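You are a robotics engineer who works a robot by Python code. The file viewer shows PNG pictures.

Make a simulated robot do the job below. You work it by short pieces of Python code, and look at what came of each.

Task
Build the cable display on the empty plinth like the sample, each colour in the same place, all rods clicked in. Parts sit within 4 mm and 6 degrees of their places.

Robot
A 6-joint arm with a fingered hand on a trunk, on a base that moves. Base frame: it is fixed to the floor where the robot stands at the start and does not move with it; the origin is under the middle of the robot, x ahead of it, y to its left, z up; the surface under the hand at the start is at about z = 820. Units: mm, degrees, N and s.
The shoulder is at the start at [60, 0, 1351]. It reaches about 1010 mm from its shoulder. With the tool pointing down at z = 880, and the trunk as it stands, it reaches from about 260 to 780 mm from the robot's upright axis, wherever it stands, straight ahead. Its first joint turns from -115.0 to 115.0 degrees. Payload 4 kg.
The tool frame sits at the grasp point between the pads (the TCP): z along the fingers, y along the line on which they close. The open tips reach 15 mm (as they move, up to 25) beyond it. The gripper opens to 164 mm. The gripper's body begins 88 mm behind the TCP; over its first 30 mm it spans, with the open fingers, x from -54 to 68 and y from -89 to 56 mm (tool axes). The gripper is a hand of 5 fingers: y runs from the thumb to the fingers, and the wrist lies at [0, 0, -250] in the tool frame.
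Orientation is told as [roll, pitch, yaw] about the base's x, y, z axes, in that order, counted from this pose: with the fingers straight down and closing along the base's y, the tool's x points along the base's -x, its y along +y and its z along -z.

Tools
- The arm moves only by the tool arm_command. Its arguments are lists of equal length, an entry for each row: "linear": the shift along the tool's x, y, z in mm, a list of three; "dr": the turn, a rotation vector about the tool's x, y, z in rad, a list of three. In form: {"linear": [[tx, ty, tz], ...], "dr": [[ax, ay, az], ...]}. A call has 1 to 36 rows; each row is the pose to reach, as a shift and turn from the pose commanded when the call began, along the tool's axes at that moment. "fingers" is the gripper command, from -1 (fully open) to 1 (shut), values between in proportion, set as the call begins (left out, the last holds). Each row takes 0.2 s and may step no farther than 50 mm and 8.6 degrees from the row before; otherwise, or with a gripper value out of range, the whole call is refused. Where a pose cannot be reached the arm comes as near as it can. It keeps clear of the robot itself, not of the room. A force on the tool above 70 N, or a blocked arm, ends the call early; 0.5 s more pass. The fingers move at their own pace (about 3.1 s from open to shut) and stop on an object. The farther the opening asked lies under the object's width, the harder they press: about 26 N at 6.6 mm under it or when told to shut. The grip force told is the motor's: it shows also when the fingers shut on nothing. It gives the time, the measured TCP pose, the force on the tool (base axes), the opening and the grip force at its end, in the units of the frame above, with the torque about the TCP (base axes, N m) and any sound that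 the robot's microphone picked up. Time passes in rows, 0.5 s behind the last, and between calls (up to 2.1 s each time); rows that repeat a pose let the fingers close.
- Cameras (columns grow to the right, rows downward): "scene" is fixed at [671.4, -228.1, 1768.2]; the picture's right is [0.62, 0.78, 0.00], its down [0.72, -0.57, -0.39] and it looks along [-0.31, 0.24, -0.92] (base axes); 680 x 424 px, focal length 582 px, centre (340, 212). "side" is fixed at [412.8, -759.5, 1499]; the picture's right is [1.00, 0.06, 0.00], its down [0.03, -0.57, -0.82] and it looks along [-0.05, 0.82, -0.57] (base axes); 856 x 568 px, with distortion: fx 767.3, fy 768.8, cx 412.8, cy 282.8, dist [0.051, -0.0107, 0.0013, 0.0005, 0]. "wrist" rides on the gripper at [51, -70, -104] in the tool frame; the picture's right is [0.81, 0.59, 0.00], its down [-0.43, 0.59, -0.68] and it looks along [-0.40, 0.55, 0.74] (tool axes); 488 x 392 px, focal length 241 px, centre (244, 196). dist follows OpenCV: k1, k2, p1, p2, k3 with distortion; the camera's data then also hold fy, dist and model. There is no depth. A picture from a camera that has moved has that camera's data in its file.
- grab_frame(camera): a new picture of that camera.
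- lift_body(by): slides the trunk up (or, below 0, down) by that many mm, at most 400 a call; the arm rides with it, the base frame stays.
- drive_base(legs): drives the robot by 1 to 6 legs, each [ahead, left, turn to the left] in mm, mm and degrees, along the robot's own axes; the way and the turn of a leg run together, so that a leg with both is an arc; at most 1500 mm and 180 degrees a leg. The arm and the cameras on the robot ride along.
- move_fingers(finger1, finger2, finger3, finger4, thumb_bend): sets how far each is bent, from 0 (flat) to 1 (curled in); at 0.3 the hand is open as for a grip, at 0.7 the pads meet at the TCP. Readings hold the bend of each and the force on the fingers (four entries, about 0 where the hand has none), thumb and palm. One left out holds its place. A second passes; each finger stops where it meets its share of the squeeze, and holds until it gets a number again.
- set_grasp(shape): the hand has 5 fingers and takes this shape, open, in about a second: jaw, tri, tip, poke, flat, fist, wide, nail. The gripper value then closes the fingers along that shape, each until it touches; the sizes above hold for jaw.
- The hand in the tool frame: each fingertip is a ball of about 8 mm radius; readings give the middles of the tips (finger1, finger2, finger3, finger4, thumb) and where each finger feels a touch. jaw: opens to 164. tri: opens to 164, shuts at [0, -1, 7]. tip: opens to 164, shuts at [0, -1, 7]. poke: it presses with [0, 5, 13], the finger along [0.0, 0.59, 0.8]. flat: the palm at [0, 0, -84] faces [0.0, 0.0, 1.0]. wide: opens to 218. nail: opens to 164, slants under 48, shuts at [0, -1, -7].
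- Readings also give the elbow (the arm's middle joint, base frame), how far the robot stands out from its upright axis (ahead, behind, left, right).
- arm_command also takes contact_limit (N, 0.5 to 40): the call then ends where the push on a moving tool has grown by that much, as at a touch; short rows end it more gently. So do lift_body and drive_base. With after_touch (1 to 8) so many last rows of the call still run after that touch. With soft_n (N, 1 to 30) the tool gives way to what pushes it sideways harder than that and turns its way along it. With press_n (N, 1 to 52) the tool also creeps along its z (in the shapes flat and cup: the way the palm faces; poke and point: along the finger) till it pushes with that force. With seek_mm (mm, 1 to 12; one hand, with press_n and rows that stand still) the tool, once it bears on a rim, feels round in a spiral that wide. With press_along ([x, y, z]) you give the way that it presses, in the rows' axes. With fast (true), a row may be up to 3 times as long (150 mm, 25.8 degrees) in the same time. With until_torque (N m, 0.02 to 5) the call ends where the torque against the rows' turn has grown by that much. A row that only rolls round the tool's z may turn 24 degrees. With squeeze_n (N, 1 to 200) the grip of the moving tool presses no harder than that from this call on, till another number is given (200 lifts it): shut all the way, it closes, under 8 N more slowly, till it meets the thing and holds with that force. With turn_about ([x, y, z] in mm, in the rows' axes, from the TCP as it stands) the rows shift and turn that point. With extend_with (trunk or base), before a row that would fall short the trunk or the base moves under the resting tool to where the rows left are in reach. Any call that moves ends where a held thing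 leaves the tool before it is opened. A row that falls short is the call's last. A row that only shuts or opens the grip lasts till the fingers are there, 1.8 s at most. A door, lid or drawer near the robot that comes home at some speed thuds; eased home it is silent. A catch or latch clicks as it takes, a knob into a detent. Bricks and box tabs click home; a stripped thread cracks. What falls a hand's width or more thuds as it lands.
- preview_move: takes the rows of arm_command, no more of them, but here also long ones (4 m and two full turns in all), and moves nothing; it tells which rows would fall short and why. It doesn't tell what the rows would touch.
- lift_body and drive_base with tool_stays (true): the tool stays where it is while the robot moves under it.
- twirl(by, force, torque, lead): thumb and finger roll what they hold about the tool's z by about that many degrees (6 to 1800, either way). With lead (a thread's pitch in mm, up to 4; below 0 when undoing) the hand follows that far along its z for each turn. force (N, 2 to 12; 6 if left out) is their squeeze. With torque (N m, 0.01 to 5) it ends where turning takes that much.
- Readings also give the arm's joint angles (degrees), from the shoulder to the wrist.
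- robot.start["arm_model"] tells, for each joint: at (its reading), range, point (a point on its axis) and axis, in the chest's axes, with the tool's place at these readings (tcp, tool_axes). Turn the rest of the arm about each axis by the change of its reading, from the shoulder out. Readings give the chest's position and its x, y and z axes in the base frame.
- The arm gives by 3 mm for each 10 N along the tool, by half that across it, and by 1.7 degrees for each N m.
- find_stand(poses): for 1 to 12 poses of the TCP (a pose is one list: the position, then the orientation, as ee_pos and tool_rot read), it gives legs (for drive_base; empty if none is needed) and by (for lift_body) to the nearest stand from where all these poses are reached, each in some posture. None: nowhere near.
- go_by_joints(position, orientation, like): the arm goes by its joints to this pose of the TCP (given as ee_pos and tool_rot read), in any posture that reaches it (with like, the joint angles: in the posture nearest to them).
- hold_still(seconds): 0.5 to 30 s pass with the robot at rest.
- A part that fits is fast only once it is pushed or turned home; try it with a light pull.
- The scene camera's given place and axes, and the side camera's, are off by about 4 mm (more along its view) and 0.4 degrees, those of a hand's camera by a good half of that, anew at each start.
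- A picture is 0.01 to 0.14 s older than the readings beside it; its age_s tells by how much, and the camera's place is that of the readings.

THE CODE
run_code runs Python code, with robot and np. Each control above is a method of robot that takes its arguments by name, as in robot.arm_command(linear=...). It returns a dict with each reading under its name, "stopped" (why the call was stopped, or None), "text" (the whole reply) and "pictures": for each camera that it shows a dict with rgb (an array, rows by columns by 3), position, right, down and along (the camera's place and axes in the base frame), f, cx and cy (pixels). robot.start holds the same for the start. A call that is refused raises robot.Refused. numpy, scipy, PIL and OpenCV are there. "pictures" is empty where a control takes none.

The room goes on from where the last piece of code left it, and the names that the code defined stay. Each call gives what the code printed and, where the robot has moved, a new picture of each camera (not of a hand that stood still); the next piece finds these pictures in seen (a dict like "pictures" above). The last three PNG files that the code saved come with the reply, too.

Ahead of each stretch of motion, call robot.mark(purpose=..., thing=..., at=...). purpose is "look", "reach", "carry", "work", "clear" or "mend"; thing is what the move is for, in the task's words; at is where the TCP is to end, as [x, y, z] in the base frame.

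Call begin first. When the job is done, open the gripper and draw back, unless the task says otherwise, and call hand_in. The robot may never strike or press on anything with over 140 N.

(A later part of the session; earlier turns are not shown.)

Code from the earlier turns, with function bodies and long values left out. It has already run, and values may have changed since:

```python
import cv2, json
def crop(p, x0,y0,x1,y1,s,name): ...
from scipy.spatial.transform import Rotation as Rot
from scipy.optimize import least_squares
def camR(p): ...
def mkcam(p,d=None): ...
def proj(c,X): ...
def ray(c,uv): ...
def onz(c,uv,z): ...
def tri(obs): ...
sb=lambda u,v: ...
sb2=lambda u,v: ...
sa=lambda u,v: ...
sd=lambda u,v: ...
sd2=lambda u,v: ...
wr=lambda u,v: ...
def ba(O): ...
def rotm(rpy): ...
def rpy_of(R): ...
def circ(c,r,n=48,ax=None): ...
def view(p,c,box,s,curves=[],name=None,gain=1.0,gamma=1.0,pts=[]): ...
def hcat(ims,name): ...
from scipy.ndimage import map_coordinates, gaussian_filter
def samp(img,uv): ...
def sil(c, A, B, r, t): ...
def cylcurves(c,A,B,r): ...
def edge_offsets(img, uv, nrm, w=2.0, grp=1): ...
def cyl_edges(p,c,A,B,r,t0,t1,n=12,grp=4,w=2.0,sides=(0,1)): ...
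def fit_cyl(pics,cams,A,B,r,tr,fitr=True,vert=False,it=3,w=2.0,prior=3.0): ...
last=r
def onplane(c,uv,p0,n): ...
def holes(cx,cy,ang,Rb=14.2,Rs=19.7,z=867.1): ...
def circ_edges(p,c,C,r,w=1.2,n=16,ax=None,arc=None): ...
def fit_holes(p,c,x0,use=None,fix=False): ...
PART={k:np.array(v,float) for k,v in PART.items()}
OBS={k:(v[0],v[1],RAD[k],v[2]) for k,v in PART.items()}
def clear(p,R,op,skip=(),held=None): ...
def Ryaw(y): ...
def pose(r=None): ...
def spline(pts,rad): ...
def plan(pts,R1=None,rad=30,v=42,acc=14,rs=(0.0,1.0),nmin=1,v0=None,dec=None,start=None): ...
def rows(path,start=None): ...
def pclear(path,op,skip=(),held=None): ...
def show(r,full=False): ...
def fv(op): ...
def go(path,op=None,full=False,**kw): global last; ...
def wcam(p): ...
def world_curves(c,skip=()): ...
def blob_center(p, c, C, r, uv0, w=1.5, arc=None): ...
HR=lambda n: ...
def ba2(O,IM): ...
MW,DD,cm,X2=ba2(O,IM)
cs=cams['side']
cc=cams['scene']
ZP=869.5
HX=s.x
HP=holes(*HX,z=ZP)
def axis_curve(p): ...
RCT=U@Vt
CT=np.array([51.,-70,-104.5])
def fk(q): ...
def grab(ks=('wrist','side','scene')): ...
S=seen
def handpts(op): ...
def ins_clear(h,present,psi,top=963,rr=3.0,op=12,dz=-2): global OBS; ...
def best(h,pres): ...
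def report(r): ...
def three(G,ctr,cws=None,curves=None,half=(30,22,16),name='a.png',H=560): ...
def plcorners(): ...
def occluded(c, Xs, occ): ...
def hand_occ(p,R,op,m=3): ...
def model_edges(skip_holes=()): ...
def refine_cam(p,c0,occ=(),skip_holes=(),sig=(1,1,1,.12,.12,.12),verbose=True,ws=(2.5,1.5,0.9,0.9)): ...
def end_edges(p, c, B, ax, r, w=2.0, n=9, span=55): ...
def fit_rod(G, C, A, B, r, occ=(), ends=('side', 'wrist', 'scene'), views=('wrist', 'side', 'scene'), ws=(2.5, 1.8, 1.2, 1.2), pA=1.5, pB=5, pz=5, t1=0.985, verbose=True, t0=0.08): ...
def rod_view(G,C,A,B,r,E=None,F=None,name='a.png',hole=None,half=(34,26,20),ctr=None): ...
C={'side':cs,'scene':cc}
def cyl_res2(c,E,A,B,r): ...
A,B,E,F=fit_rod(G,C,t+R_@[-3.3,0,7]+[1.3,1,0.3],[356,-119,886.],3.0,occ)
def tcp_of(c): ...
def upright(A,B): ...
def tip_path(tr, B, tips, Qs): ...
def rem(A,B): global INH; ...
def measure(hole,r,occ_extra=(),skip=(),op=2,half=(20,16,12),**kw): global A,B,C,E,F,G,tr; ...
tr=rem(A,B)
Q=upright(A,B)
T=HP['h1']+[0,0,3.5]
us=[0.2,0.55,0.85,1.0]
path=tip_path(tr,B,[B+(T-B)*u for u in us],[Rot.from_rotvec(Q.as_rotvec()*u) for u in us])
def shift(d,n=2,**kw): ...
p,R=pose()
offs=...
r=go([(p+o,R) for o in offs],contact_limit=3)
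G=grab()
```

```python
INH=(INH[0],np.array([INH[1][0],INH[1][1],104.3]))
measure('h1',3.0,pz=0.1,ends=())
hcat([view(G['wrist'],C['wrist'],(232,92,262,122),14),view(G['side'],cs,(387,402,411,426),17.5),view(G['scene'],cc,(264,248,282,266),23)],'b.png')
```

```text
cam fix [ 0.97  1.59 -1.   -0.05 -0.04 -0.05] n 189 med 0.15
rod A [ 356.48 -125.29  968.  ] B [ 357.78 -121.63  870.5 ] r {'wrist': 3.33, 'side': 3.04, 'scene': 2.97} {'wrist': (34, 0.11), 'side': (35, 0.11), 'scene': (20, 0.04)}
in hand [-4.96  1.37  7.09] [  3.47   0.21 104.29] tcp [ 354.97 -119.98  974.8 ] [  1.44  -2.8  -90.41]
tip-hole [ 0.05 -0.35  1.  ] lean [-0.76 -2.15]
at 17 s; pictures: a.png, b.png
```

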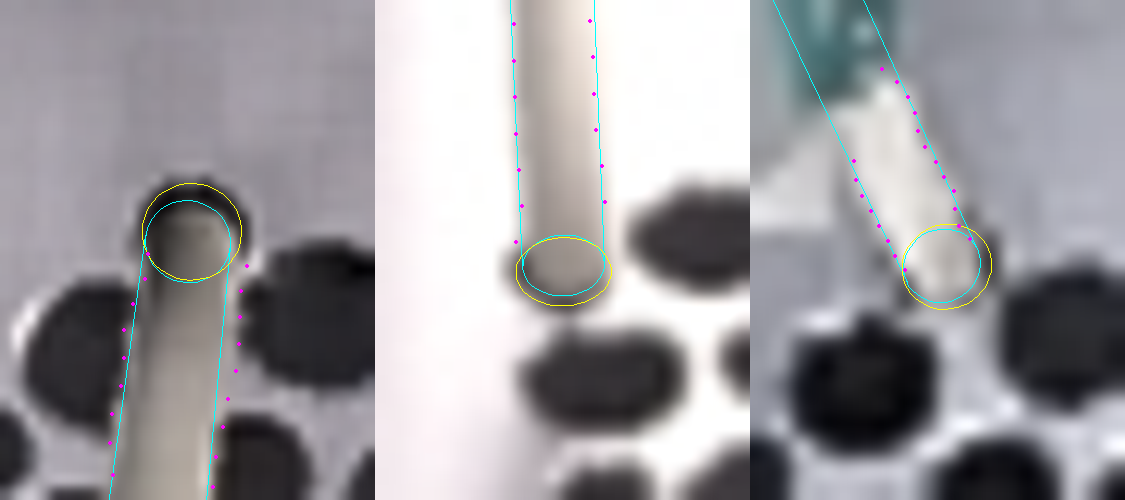

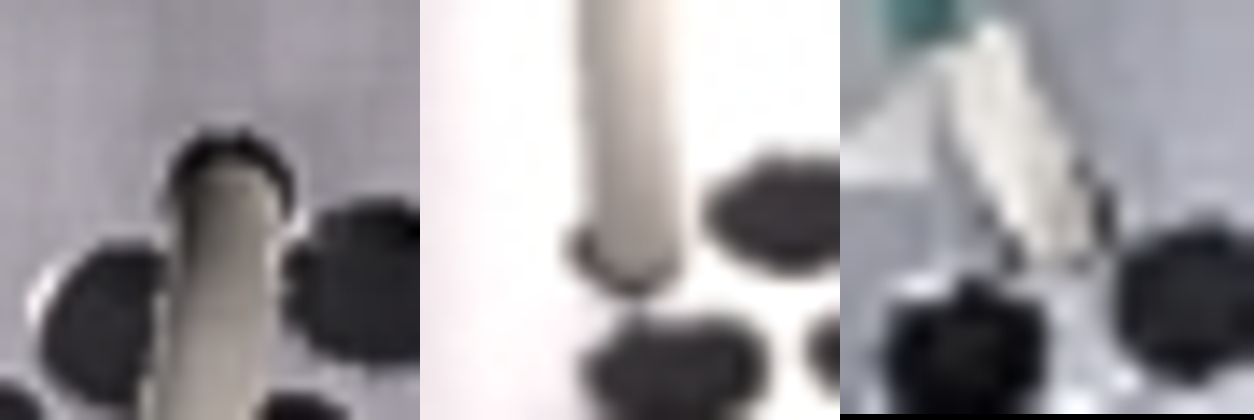

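```python
robot.mark(purpose="work",thing="thin white rod",at=[*HP['h1'][:2].round(1),952])
p,R=pose()
offs=[(0,0.3,-2),(0.2,0.8,-4.5),(0.6,2.0,-7.5),(1.0,3.0,-11),(1.0,3.2,-15),(1.0,3.2,-19),(1.0,3.2,-23),(1.0,3.2,-27),(1.0,3.2,-31)]
r=go([(p+o,R) for o in offs],contact_limit=8); report(r)
G=grab(); three(G,HP['h1']+[0,0,8],half=(40,32,24))
```

```text
t 19.0 | ee_pos [357.6, -117.8, 958.0] | tool_rot [1.4, -2.8, -90.4] | ft_force [0.4, 1.5, 1.1] | moment [0.01, 0.01, -0.03] | grip_width 3.0 | gripper_force 25.0 | finger forces [0.0, 6.8, 17.6, 0.0, 22.3, 0.0] | STOP stopped in row 7: the force on the tool changed by as much as was asked; the commanded pose now lies on the row's line, as far along as the tool got
   >> touch: [-, [-2.0, 0.3, 5.0], [-4.4, 1.5, 5.4], -, [-3.5, -2.7, 6.6]]
   >> joints allow a turn about the tool's z of: [140.0, -230.0]
   >> heard: snap
   >> stopped in row 7: the force on the tool changed by as much as was asked; the commanded pose now lies on the row's line, as far along as the tool got
fk [ 355.61 -117.35  958.97] [20.0, 37.0, 0.0, 139.3, -57.8, 2.5, 38.2] [None, [-2.0, 0.3, 5.0], [-4.4, 1.5, 5.4], None, [-3.5, -2.7, 6.6]]
at 19 s; pictures: scene, wrist, side, a.png
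```

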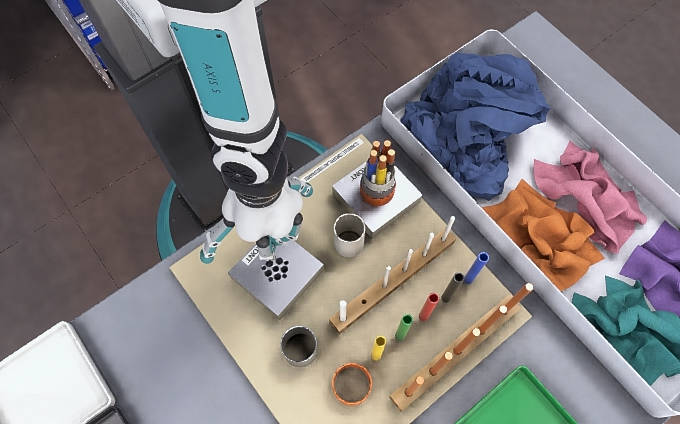

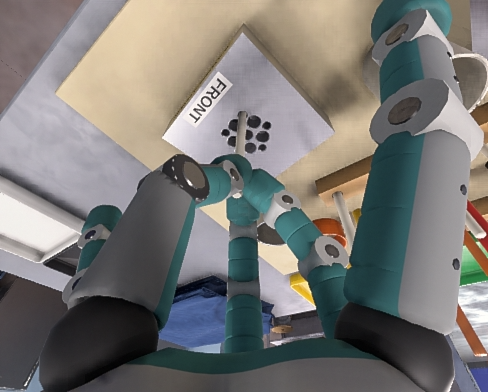

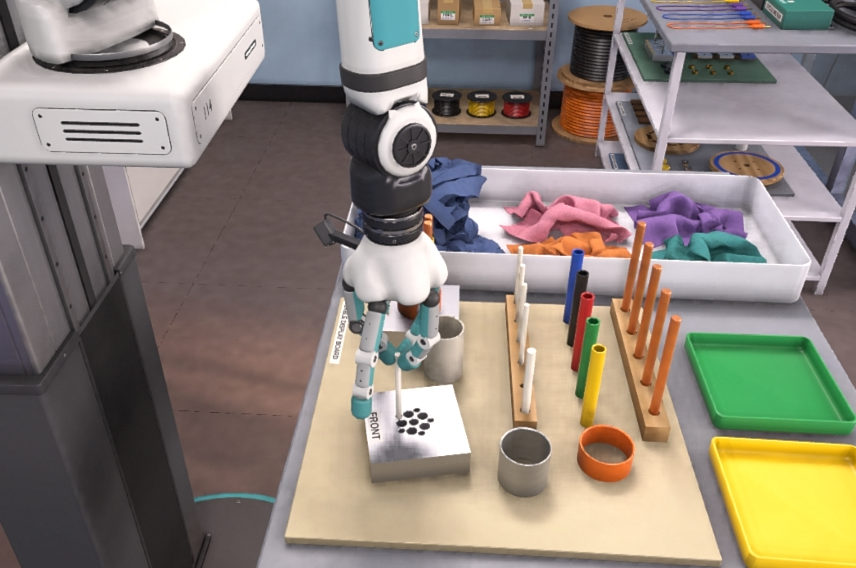

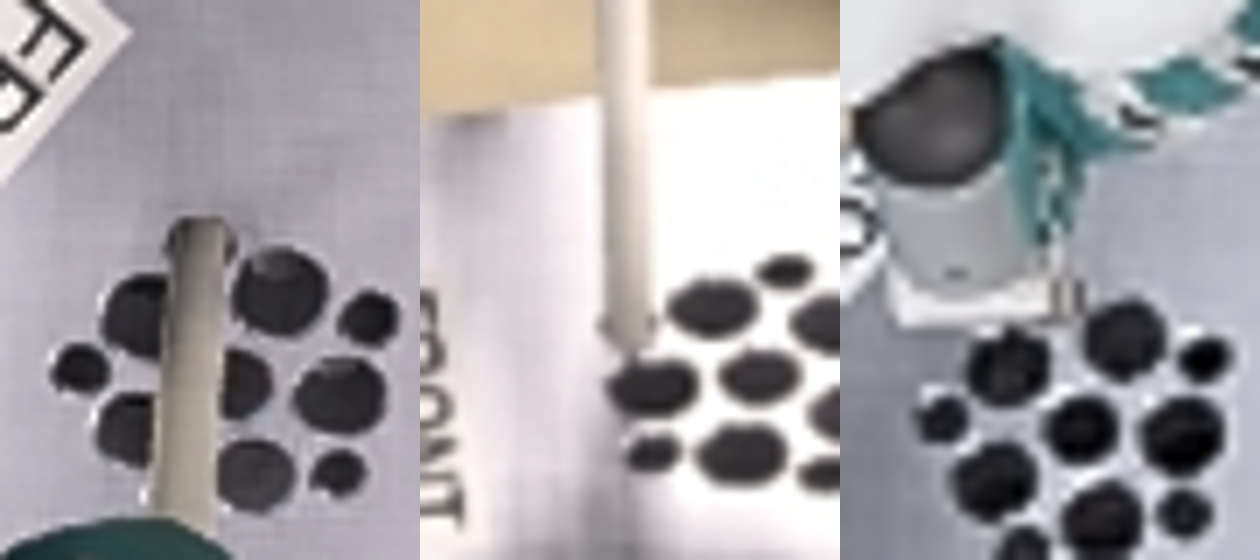

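```python
def pull(lim=3.0,n=8,step=0.5):
    p,R=pose(); r=go([(p+[0,0,step*(i+1)],R) for i in range(n)],contact_limit=lim); print('rose',round(r['ee_pos'][2]-p[2],2)); return r
r=pull(); report(r)
G=grab(('side',))
zs=[955,960,965]
hcat([view(G['side'],cs,(380,335,420,385),12,[circ([*HP['h1'][:2],z],3) for z in zs]),view(W_ if False else S['side'],cs,(395,235,445,285),12,[circ([370.4+19.33*np.cos(a),88.1+19.33*np.sin(a),z],3) for z in zs for a in np.radians([-72,-144])])],'a.png')
```

```text
t 20.5 | ee_pos [356.5, -117.0, 958.4] | tool_rot [1.4, -2.8, -90.4] | ft_force [-0.2, 0.6, -3.1] | moment [-0.01, 0.02, -0.01] | grip_width 3.3 | gripper_force 22.0 | finger forces [0.0, 5.0, 16.2, 0.0, 18.7, 0.0] | STOP stopped in row 5: the force on the tool changed by as much as was asked; the commanded pose now lies on the row's line, as far along as the tool got
   >> touch: [-, [-2.2, 0.8, 5.4], [-5.5, 3.0, 5.2], -, [-2.4, -2.7, 6.2]]
   >> joints allow a turn about the tool's z of: [140.0, -230.0]
   >> stopped in row 5: the force on the tool changed by as much as was asked; the commanded pose now lies on the row's line, as far along as the tool got
rose 0.4
fk [ 353.81 -116.8   959.7 ] [20.0, 36.8, 0.0, 139.6, -58.8, 2.5, 39.1] [None, [-2.2, 0.8, 5.4], [-5.5, 3.0, 5.2], None, [-2.4, -2.7, 6.2]]
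at 20 s; pictures: scene, wrist, side, a.png
```

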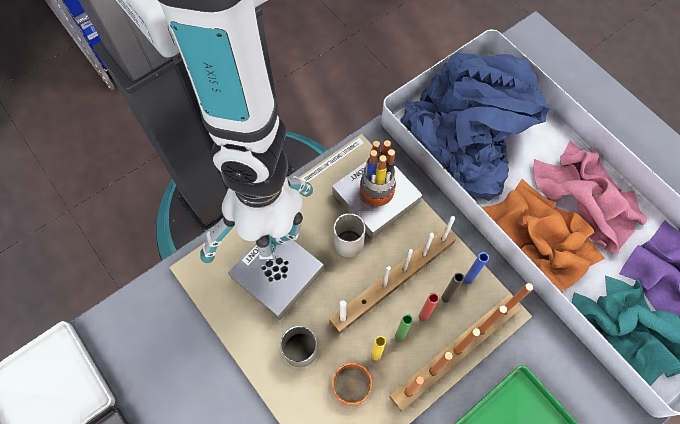

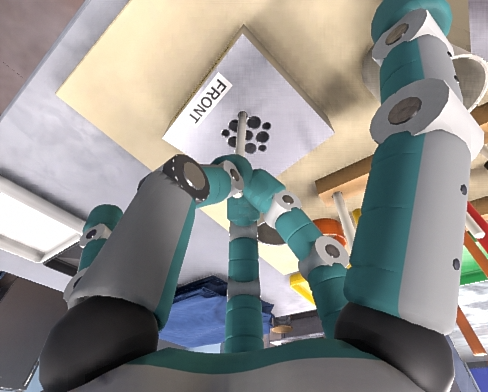

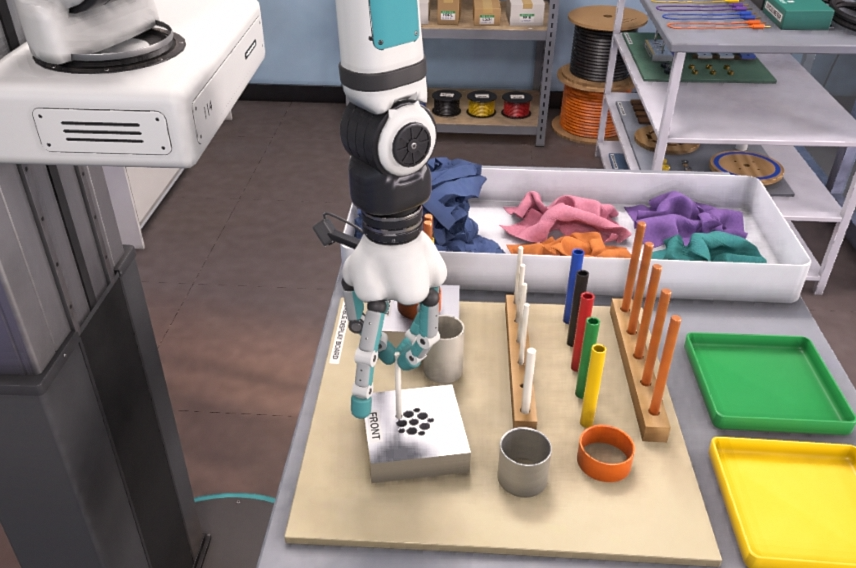

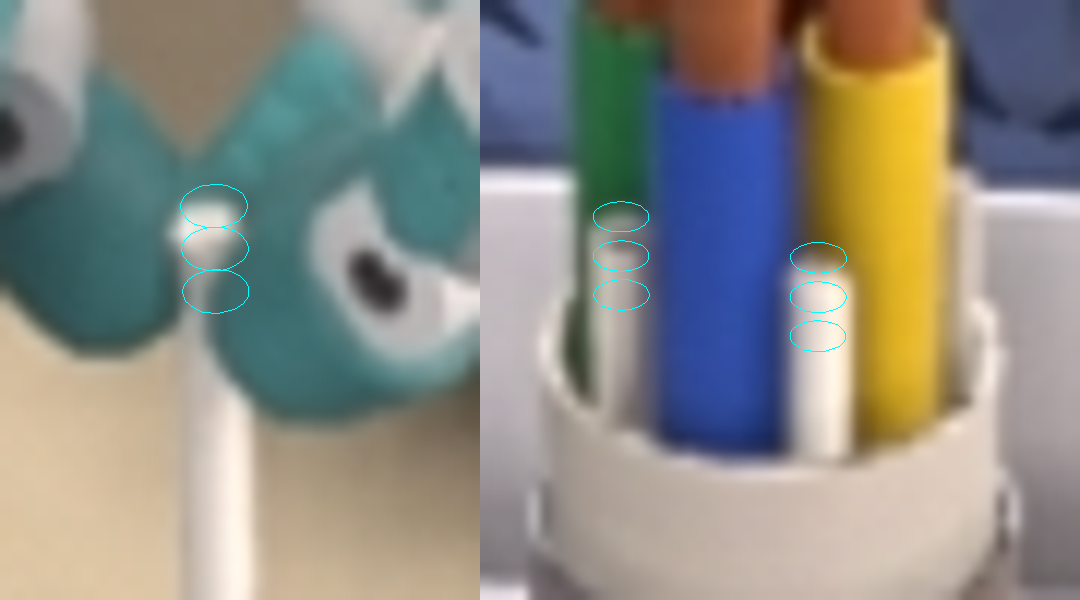

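```python
import re
def cmd_pose(n=6):
    tips=np.array(last['fingertips'],float); rng=np.random.default_rng(0); obs=[]
    for i in range(n):
        d=rng.uniform(-2,2,3); t_=robot.preview_move(linear=[d.tolist()],dr=[[0,0,0]])['text']
        m=re.search(r'\(base frame\): (\[\[.*?\]\])',t_); obs.append((d,np.array(json.loads(m.group(1)))))
    p,R=pose()
    def res(x):
        Rr=Rot.from_rotvec(x[3:]).as_matrix()@R
        return np.concatenate([((p+x[:3])+(tips+d)@Rr.T-w).ravel() for d,w in obs])
    s=least_squares(res,np.zeros(6)); return p+s.x[:3],Rot.from_rotvec(s.x[3:]).as_matrix()@R,np.std(s.fun)
pc,Rc,e=cmd_pose(); print(pc,rpy_of(Rc),e,last['ee_pos'],last['tool_rot'])
```

```text
[ 355.24 -117.77  958.44] [  2.22  -3.05 -90.34] 0.48826362490455893 [356.5, -117.0, 958.4] [1.4, -2.8, -90.4]
at 20 s; pictures: scene, wrist, side
```

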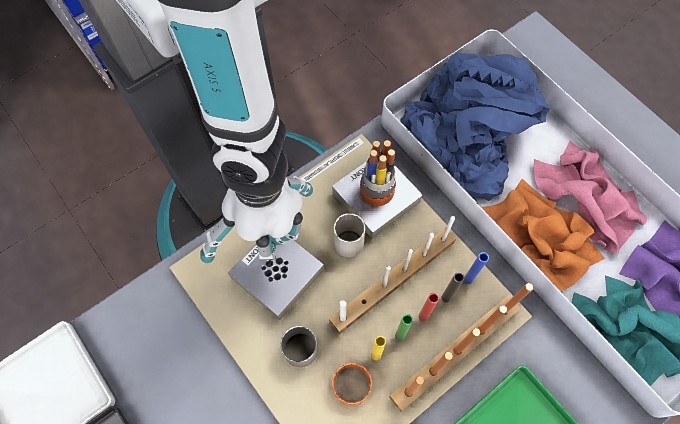

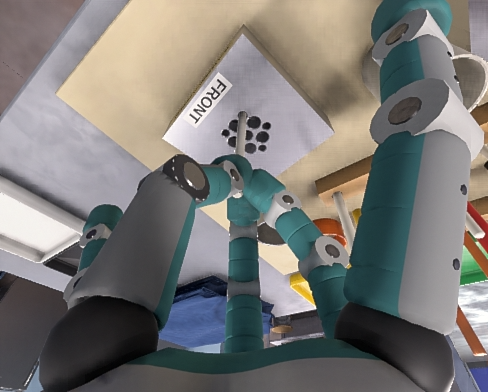

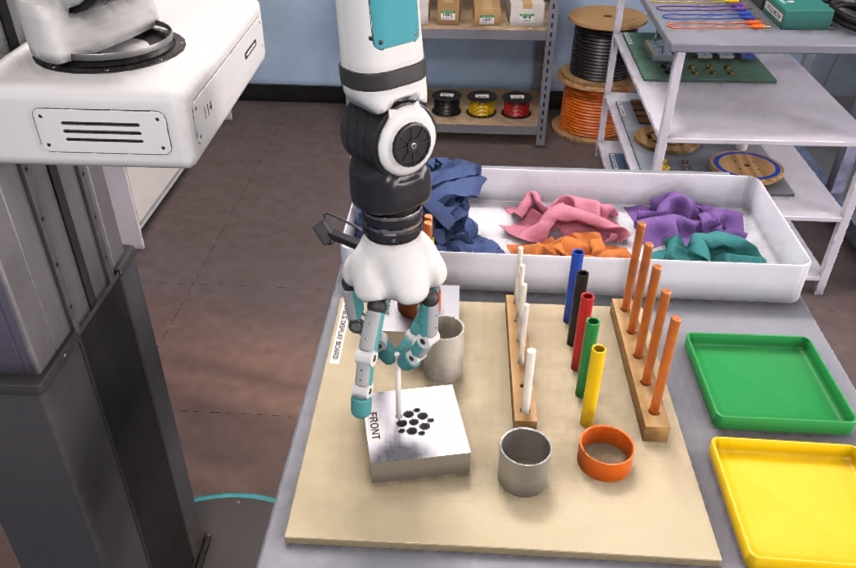

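```python
def placed(name,hole,r,top): OBS[name]=(HP[hole][0],HP[hole][1],r,top)
placed('w1','h1',3,963)
def reach(n,g,yaw=-90,op=20,up=45,zc=None,wait=1,thing='thin white rod',over=38,skip=(),dry=False,v=36,rad=(25,30),via=[]):
    p,R=pose(); zc=zc or max(p[2]+up,g[2]+over)
    path=[(p,R)]*wait+plan([[p[0],p[1],zc]]+via+[[g[0],g[1],max(zc,g[2]+over)],g],Ryaw(yaw),rad=[rad[0]]+[60]*len(via)+[rad[1]],v=v,acc=12,dec=5,rs=(0.12,0.8))
    print('rows',len(path),'clear',[clear(a,b,op,skip=(n,)+tuple(skip)) for a,b in path[1::2]])
    if dry: return
    robot.mark(purpose="reach",thing=thing,at=np.round(g,1).tolist())
    r=go(path,op=op); report(r); return r
def top_offset(n,r,ztop=None,name='a.png',w=3.0):
    # where the part's top lies in the tool frame, from the wrist picture
    global G
    G=grab(('wrist',)); p=G['wrist']; c=wcam(p); t,R_=tcp_of(c)
    Cn=PART[n].copy(); Cn[2]=ztop or Cn[2]
    uv,rr=blob_center(p,c,Cn,r,proj(c,Cn),w=w); q=onz(c,uv,Cn[2])
    print('top at',q,'r',round(rr,2),'tcp',t,'offset (base)',q-t)
    view(p,c,(194,110,294,220),6,[circ(q,rr),(np.array([t+R_@[0,0,-2],t+R_@[0,0,90]]),(255,255,0)),(circ(t+R_@[0,0,(t[2]-Cn[2])],r),(255,255,0))],name)
    return q-t
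g=PART['w2']+[0.5,0.3,-1.5]
robot.mark(purpose="clear",thing="thin white rod",at=[356,-117,1000])
r=reach('w2',g)
d=top_offset('w2',3.0)
```

```text
rows 13 clear [(3.6, 'w1'), (26.2, 'w1'), (13.6, 'sample'), (43.5, 'sample'), (26.9, 'w3'), (22.2, 'w3')]
t 24.3 | ee_pos [505.6, -9.4, 949.0] | tool_rot [0.1, -0.3, -90.1] | ft_force [0.1, -0.9, 0.1] | moment [0.02, 0.03, 0.02] | grip_width 20.2 | gripper_force 0.2 | finger forces [0.0, 0.0, 0.0, 0.0, 0.0, 0.0]  
   >> joints allow a turn about the tool's z of: [170.0, -170.0]
fk [503.08 -10.04 949.94] [1.2, 45.4, 0.0, 116.2, -0.8, 18.2, -0.3] None
top at [504.53  -9.07 950.51] r 2.36 tcp [503.13  -8.99 948.84] offset (base) [ 1.4  -0.08  1.67]
at 24 s; pictures: scene, wrist, side, a.png
```

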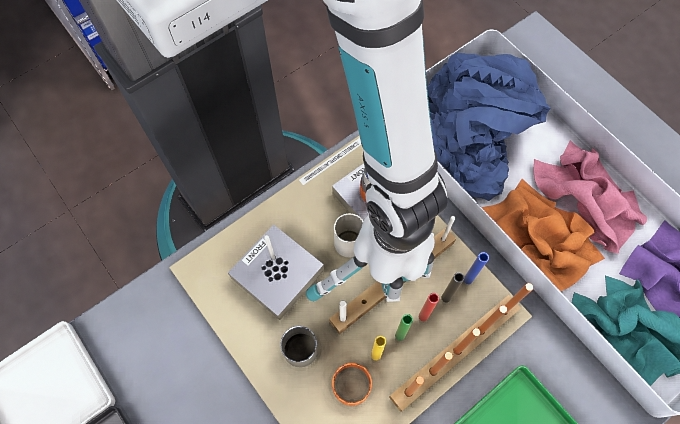

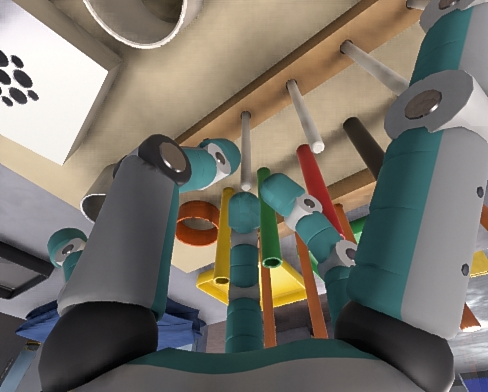

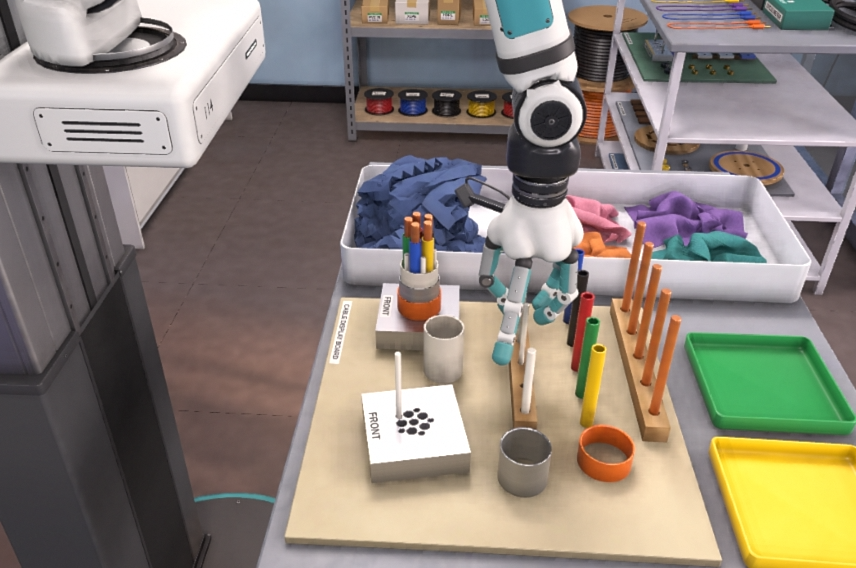

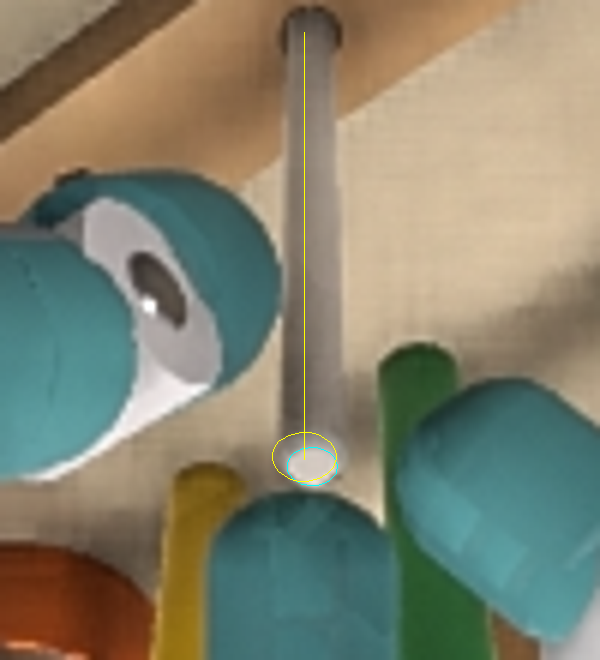

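```python
r=go([pose()],op=0,squeeze_n=12); report(r)
def rodc(r):
    T=[t for t in r['touch'] if t]; return np.mean(T,0)
print(rodc(r))
```

```text
t 25.8 | ee_pos [505.6, -9.5, 949.2] | tool_rot [0.1, -0.3, -90.1] | ft_force [1.1, 0.3, -0.2] | moment [0.01, 0.02, 0.01] | grip_width 0.9 | gripper_force 8.2 | finger forces [0.0, 6.3, 3.5, 0.0, 8.0, 0.1]  
   >> mean force: [0.04, -0.06, 0.18]
   >> touch: [-, [3.4, 4.1, 6.3], [-0.2, 3.2, 7.3], -, [1.0, -3.1, 7.1]]
   >> joints allow a turn about the tool's z of: [170.0, -170.0]
fk [503.08 -10.04 949.94] [1.2, 45.4, 0.0, 116.2, -0.8, 18.2, -0.4] [None, [3.4, 4.1, 6.3], [-0.2, 3.2, 7.3], None, [1.0, -3.1, 7.1]]
[1.4 1.4 6.9]
at 26 s; pictures: scene, wrist, side
```

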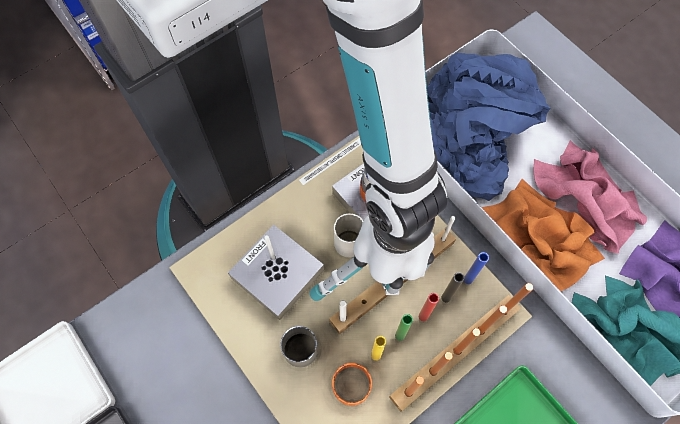

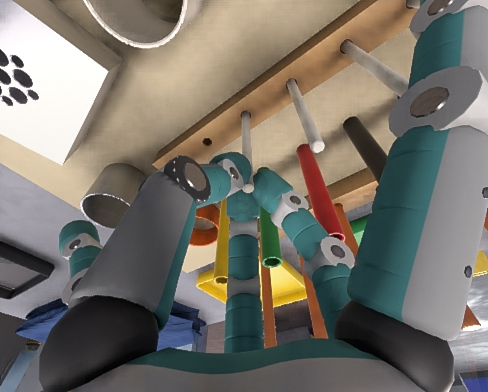

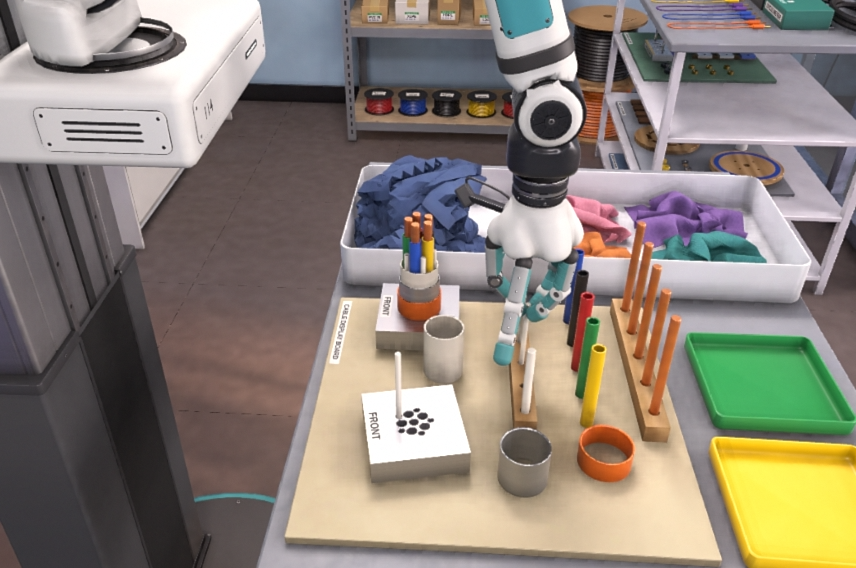

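```python
OFF=np.array([1.2,-1.3,0])
def carry(n,hole,yaw,tipoff,L,zc,lift,thing,hover=5.0,via=[],appr=None,r_=3.0,dry=False,zt=None,v=34,rad0=25,rs=(0.25,0.85),**kw):
    # tipoff: the tip's offset from the TCP in base axes as it is now
    global INH
    p,R=pose(); R1=Ryaw(yaw); OBS.pop(n,None)
    tt=R.T@np.array([tipoff[0],tipoff[1],-L]); rc=rodc(last)
    INH=(np.array([rc[0]*1.3,rc[1]*0.6,7.0]),tt)
    H=HP[hole].copy(); H[2]=zt or H[2]
    tgt=H+[0,0,hover]-R1@tt+OFF
    a=np.array(appr if appr is not None else [0,0],float)
    path=plan([[p[0],p[1],p[2]+lift]]+via+[[tgt[0]+a[0],tgt[1]+a[1],zc],tgt],R1,rad=[rad0]+[50]*len(via)+[18],v=v,acc=10,dec=5,rs=rs)
    print('rows',len(path),'clear',[clear(a_,b_,2*r_,held=(L,r_),skip=[k for k in OBS if k.startswith('rk')]+['plinth']) for a_,b_ in path[1::2]])
    if dry: return
    robot.mark(purpose="carry",thing=thing,at=np.round(tgt,1).tolist())
    r=go(path,**kw); report(r); return r
def occ_placed():
    return [(np.array([v[0],v[1],ZP]),np.array([v[0],v[1],v[3]]),v[2]+2.0) for k,v in OBS.items() if k in PART and np.hypot(v[0]-HX[0],v[1]-HX[1])<25]
r=carry('w2','h5',-90,(1.4,-0.1),104.5,1000,58,'thin white rod',appr=[10,6])
measure('h5',3.0,occ_extra=occ_placed(),skip=('h1',),pz=0.3,ends=())
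```

```text
rows 13 clear [(29.1, 'w3'), (46.2, 'sample'), (28.1, 'sample'), (35.0, 'w1'), (16.7, 'w1'), (13.9, 'w1')]
t 28.9 | ee_pos [359.8, -146.7, 977.1] | tool_rot [0.1, -0.2, -90.1] | ft_force [0.1, 0.6, 0.5] | moment [0.03, 0.03, 0.02] | grip_width 1.5 | gripper_force 8.0 | finger forces [0.1, 6.6, 2.7, 0.0, 7.9, 0.0]  
   >> touch: [-, [4.2, 2.7, 7.1], [0.1, 3.0, 7.3], -, [0.4, -2.7, 6.4]]
   >> joints allow a turn about the tool's z of: [200.0, -150.0]
fk [ 358.51 -145.71  979.46] [25.9, 33.9, 0.0, 136.9, -1.0, 9.0, -24.8] [None, [4.2, 2.7, 7.1], [0.1, 3.0, 7.3], None, [0.4, -2.7, 6.4]]
cam fix [ 0.55  1.83 -0.1  -0.   -0.04 -0.02] n 176 med 0.14
rod A [ 362.36 -143.87  971.37] B [ 363.07 -148.58  873.87] r {'wrist': 3.24, 'side': 3.24, 'scene': 3.0} {'wrist': (27, 0.08), 'side': (32, 0.06), 'scene': (18, 0.06)}
in hand [0.83 2.2  7.01] [ -3.54   2.65 104.52] tcp [ 360.14 -144.67  978.37] [  0.16  -0.2  -90.11]
tip-hole [ 0.84 -5.03  4.37] lean [-0.42  2.77]
at 29 s; pictures: scene, wrist, side, a.png
```

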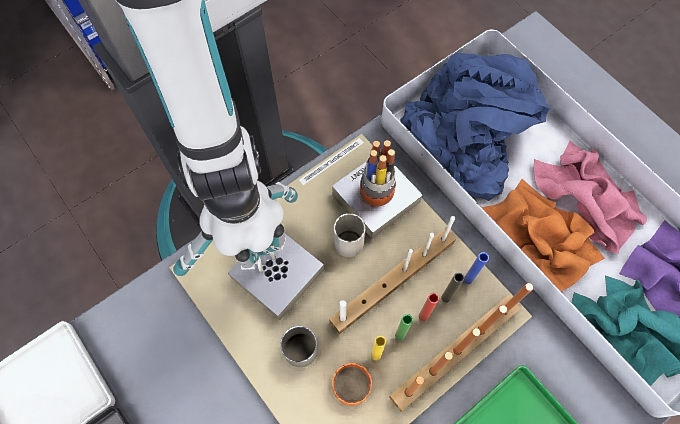

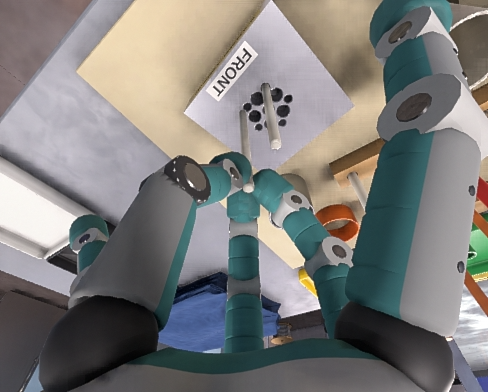

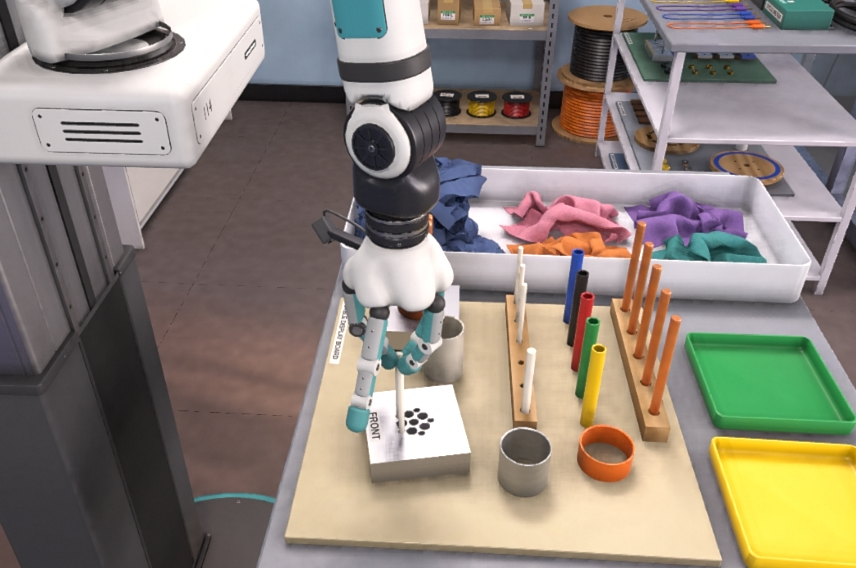

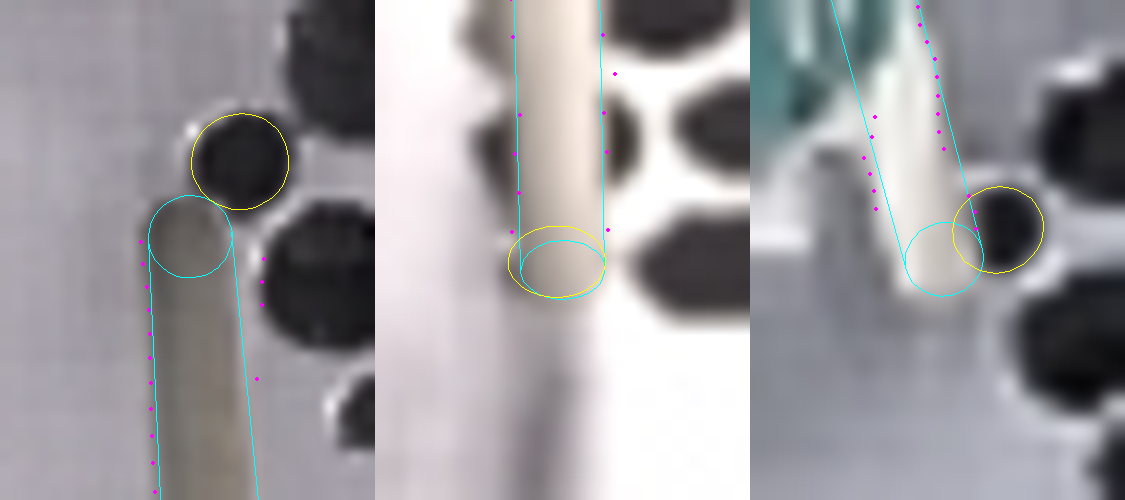

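```python
from scipy.ndimage import spline_filter
def edge_score(G,C,A,B,r,occ,views,t0=0.1,t1=0.97,masks=None):
    sc=0; t=np.linspace(t0,t1,30)
    for k in views:
        S_=sil(C[k],A,B,r,t); ctr=proj(C[k],A+np.outer(t,B-A)); img=G[k]['rgb'].astype(np.float32) if 'f32' not in G[k] else G[k]['f32']; G[k]['f32']=img
        for j in (0,1):
            uv=proj(C[k],S_[j]); n_=uv-ctr; d=uv[-1]-uv[0]; d/=np.linalg.norm(d); nr=np.array([d[1],-d[0]]); nr*=np.sign(nr@n_[0])
            f=lambda q:np.stack([map_coordinates(img[...,c_],[q[:,1]-.5,q[:,0]-.5],order=1,mode='nearest') for c_ in range(3)],-1)
            g_=np.linalg.norm(f(uv+0.6*nr)-f(uv-0.6*nr),axis=1)
            sc+=np.sum(np.sqrt(np.minimum(g_,60))*masks[k][j])
    return sc
def coarse(G,C,A,B,r,occ,views=('wrist','side','scene'),span=7,t0=0.1):
    t=np.linspace(t0,0.97,30)
    masks={k:[~occluded(C[k],s_,occ) for s_ in sil(C[k],A,B,r,t)] for k in views}
    best=(-1,A,B)
    for step,sp,which in ((1.0,span,'B'),(0.8,2.4,'A'),(0.5,1.5,'B'),(0.5,1.0,'A')):
        _,A1,B1=best
        for dx in np.arange(-sp,sp+.01,step):
            for dy in np.arange(-sp,sp+.01,step):
                a,b=(A1,B1+[dx,dy,0]) if which=='B' else (A1+[dx,dy,0],B1)
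                s_=edge_score(G,C,a,b,r,occ,views,t0=t0,masks=masks)
                if s_>best[0]: best=(s_,a,b)
    return best[1],best[2]
def measure(hole,r,occ_extra=None,skip=(),op=2,half=(20,16,12),span=7,new=True,views=('wrist','side','scene'),t0=0.1,**kw):
    global G,C,A,B,E,F,tr
    if new: G=grab()
    c0=wcam(G['wrist']); t,R_=tcp_of(c0)
    occ=hand_occ(t,R_,op,m=2)+list(occ_placed() if occ_extra is None else occ_extra); A=t+R_@INH[0]; B=t+R_@INH[1]
    C={'side':cs,'scene':cc,'wrist':refine_cam(G['wrist'],c0,occ+[(A,B,r+4)],skip_holes=skip)}
    t,R_=tcp_of(C['wrist']); A=t+R_@INH[0]; B=t+R_@INH[1]
    if span: A,B=coarse(G,C,A,B,r,occ,views=views,span=span,t0=t0); print('coarse',A,B)
    kw.setdefault('ends',()); kw.setdefault('pz',0.3); kw.setdefault('ws',(1.2,1.0,1.0))
    A,B,E,F=fit_rod(G,C,A,B,r,occ,views=views,t0=t0,**kw); tr=rem(A,B)
    if hole: print('tip-hole',B-HP[hole],'lean',np.degrees(np.arctan2((A-B)[:2],(A-B)[2])))
    rod_view(G,C,A,B,r,E,F,hole=hole,half=half)
INH=(np.array([2.2,1,7.]),INH[1])
measure('h5',3.0,skip=('h1',),new=False)
u,v=proj(cs,(A+B)/2); im1=view(G['side'],cs,(u-20,v-45,u+20,v+45),7,cylcurves(cs,A,B,3),pts=[e[2] for e in E['side']])
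im2=view(G['wrist'],C['wrist'],(224,95,264,195),7,cylcurves(C['wrist'],A,B,3),pts=[e[2] for e in E['wrist']])
hcat([im1,im2],'b.png')
```

```text
cam fix [ 0.52  1.81 -0.12  0.   -0.05 -0.03] n 182 med 0.14
coarse [ 361.14 -142.51  971.36] [ 364.56 -150.08  873.86]
rod A [ 362.42 -144.24  971.36] B [ 363.11 -149.17  873.86] r {'wrist': 2.94, 'side': 3.34, 'scene': 3.11} {'wrist': (35, 0.07), 'side': (34, 0.07), 'scene': (22, 0.06)}
in hand [0.47 2.28 7.01] [ -4.12   2.7  104.52] tcp [ 360.12 -144.68  978.36] [  0.16  -0.2  -90.11]
tip-hole [ 0.88 -5.62  4.36] lean [-0.4  2.9]
at 29 s; pictures: a.png, b.png
```

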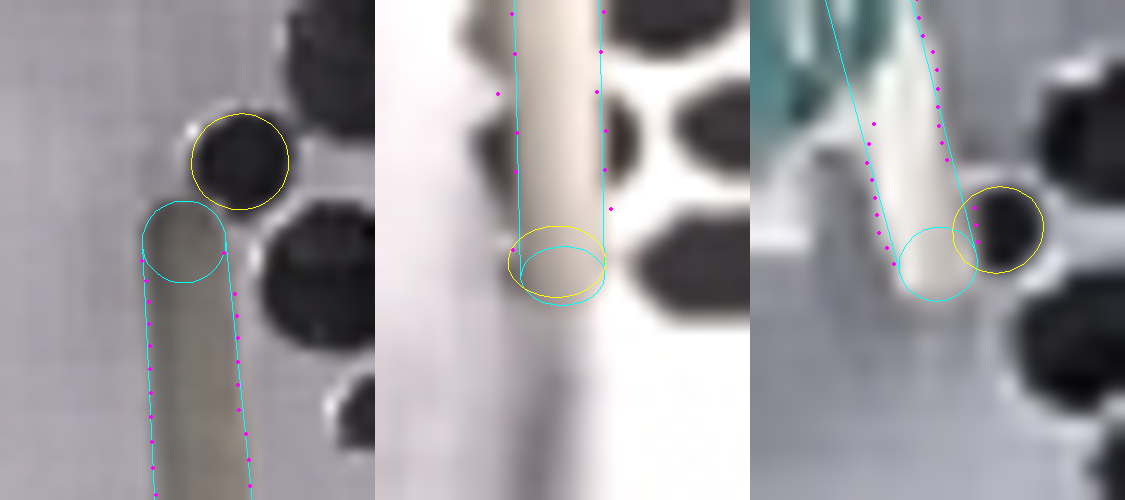

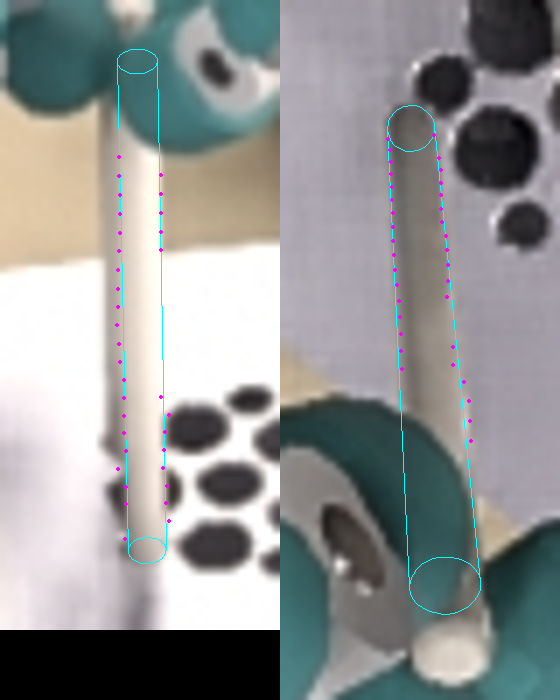

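```python
CT=np.array([51.8,-71.2,-104.5])
INH=(INH[0]+[0.8,-1.2,0],INH[1]+[0.8,-1.2,0])
def align(hole,h=1.8,zt=None,n=None,**kw):
    d=HP[hole]+[0,0,h]-B
    if zt is not None: d[2]=zt+h-B[2]
    p,R=pose(); n=n or (3 if np.linalg.norm(d)>4 else 2)
    us=np.arange(1,n+1)/n; ul=np.sin(us*np.pi/2)
    r=go([(p+[d[0]*a,d[1]*a,d[2]*b],R) for a,b in zip(ul,us)],**kw); return r
r=align('h5'); report(r)
measure('h5',3.0,skip=('h1',),span=2)
```

```text
t 29.7 | ee_pos [358.6, -139.4, 975.7] | tool_rot [0.1, -0.3, -90.1] | ft_force [0.3, -0.5, 0.5] | moment [0.0, 0.03, 0.02] | grip_width 1.5 | gripper_force 8.4 | finger forces [0.0, 6.6, 2.8, 0.0, 8.0, 0.1]  
   >> touch: [-, [3.1, 3.7, 6.9], [0.1, 2.5, 7.4], -, [1.4, -2.5, 5.8]]
   >> joints allow a turn about the tool's z of: [200.0, -150.0]
fk [ 356.6  -139.26  976.85] [25.0, 34.2, 0.0, 137.4, -1.4, 8.3, -23.6] [None, [3.1, 3.7, 6.9], [0.1, 2.5, 7.4], None, [1.4, -2.5, 5.8]]
cam fix [ 0.9   2.4  -0.49  0.01 -0.12 -0.11] n 171 med 0.17
coarse [ 360.97 -138.19  969.18] [ 361.33 -141.86  871.69]
rod A [ 360.75 -137.43  969.18] B [ 361.81 -142.47  871.69] r {'wrist': 2.94, 'side': 3.06, 'scene': 3.0} {'wrist': (40, 0.05), 'side': (32, 0.05), 'scene': (24, 0.1)}
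in hand [1.73 0.65 7.01] [ -2.93   1.48 104.52] tcp [ 360.07 -139.13  976.19] [  0.15  -0.22 -90.1 ]
tip-hole [-0.42  1.09  2.19] lean [-0.62  2.96]
at 30 s; pictures: scene, wrist, side, a.png
```

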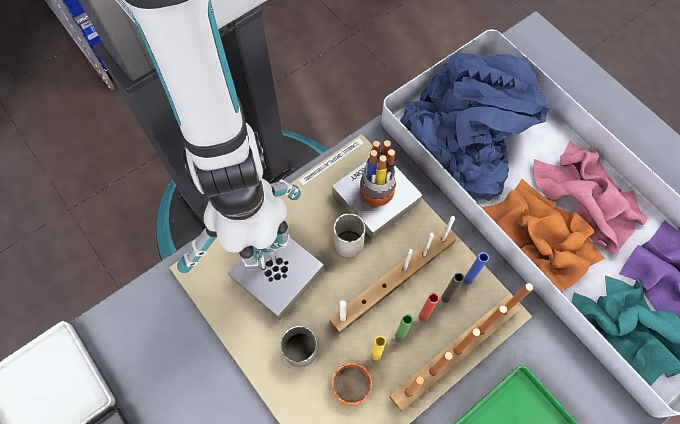

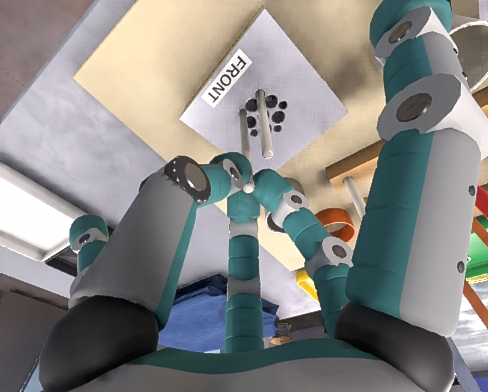

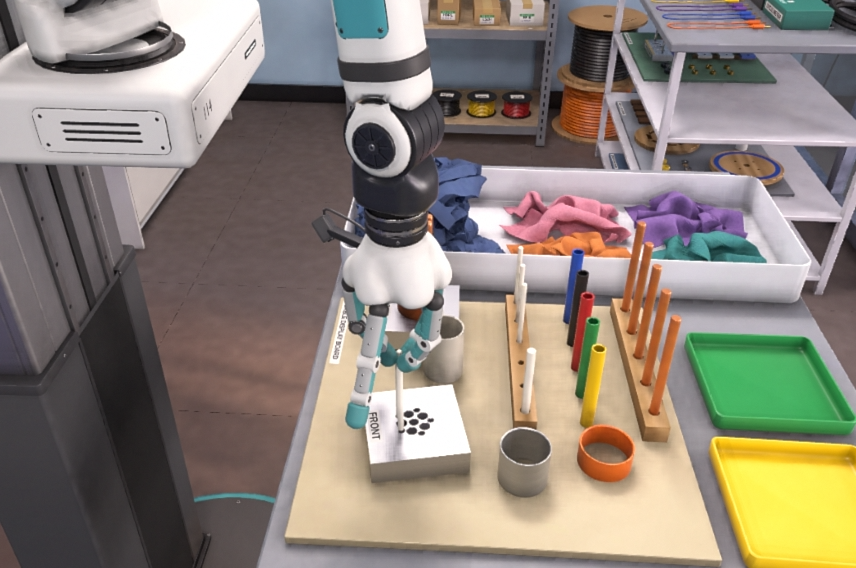

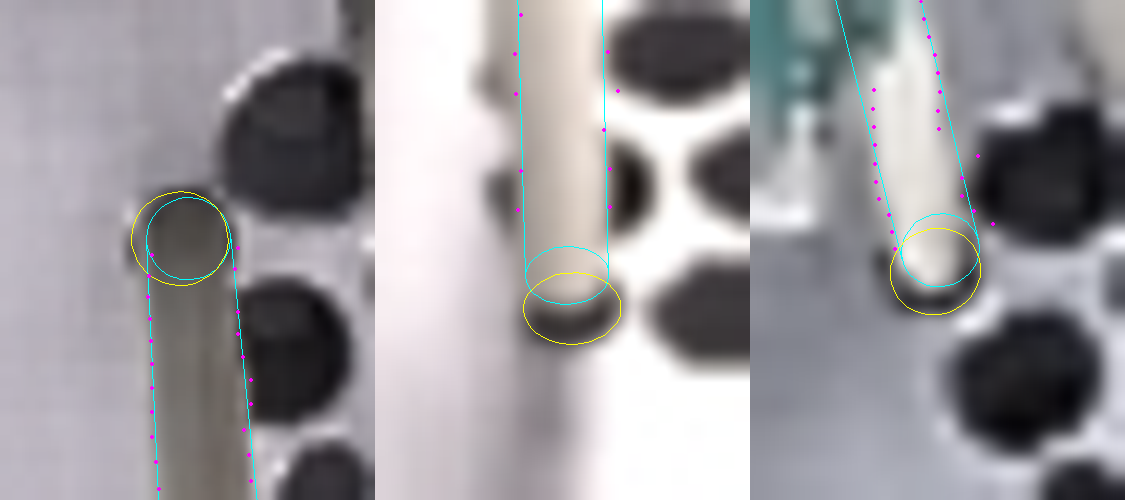

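```python
def insert(hole,thing,gain=0.55,depth=17.5,lim=8,extra=6,sq=None,straight=1.0,corr=None):
    p,R=pose(); e=(HP[hole]-B)[:2]*gain if corr is None else np.array(corr,float); h=B[2]-HP[hole][2]
    s=-((A-B)[:2]/(A-B)[2])*(A-B)[2]*straight
    zs=[0.4*h,h+0.8,h+3,h+6,h+9.5]; z=zs[-1]
    while z<h+depth+extra: z+=3.2; zs.append(z)
    path=[(p+np.r_[e+s*np.clip((z-h-2.0)/8,0,1),-z],R) for z in zs]
    robot.mark(purpose="work",thing=thing,at=(p+np.r_[e+s,-h-depth]).round(1).tolist())
    kw=dict(squeeze_n=sq) if sq else {}
    r=go(path,contact_limit=lim,**kw); print('depth',round(p[2]-r['ee_pos'][2]-h,1),r.get('touch')); return r
r=insert('h5','thin white rod')
if 'snap' in r['text']: r=pull()
```

```text
t 32.1 | ee_pos [360.3, -145.9, 957.1] | tool_rot [0.1, -0.3, -90.1] | ft_force [-1.7, -1.3, 4.1] | moment [0.0, 0.03, 0.03] | grip_width 3.5 | gripper_force 11.3 | finger forces [0.0, 8.8, 4.9, 0.0, 12.0, 0.0] | STOP stopped in row 10: the force on the tool changed by as much as was asked; the commanded pose now lies on the row's line, as far along as the tool got
   >> touch: [-, [3.4, 4.5, 6.6], [0.4, 3.8, 5.0], -, [0.3, -2.0, 6.3]]
   >> joints allow a turn about the tool's z of: [200.0, -150.0]
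   >> heard: snap
   >> stopped in row 10: the force on the tool changed by as much as was asked; the commanded pose now lies on the row's line, as far along as the tool got
depth 16.4 [None, [3.4, 4.5, 6.6], [0.4, 3.8, 5.0], None, [0.3, -2.0, 6.3]]
t 34.0 | ee_pos [360.5, -144.8, 959.2] | tool_rot [0.1, -0.2, -90.1] | ft_force [-0.6, -0.5, 0.2] | moment [-0.04, 0.0, 0.02] | grip_width 2.8 | gripper_force 9.7 | finger forces [0.0, 8.2, 3.1, 0.0, 9.7, 0.0] | STOP stopped in row 7: the force on the tool changed by as much as was asked; the commanded pose now lies on the row's line, as far along as the tool got
   >> touch: [-, [3.7, 3.2, 6.5], [-0.9, 3.2, 6.3], -, [0.6, -3.5, 5.8]]
   >> joints allow a turn about the tool's z of: [200.0, -150.0]
   >> stopped in row 7: the force on the tool changed by as much as was asked; the commanded pose now lies on the row's line, as far along as the tool got
rose 2.1
at 34 s; pictures: scene, wrist, side
```

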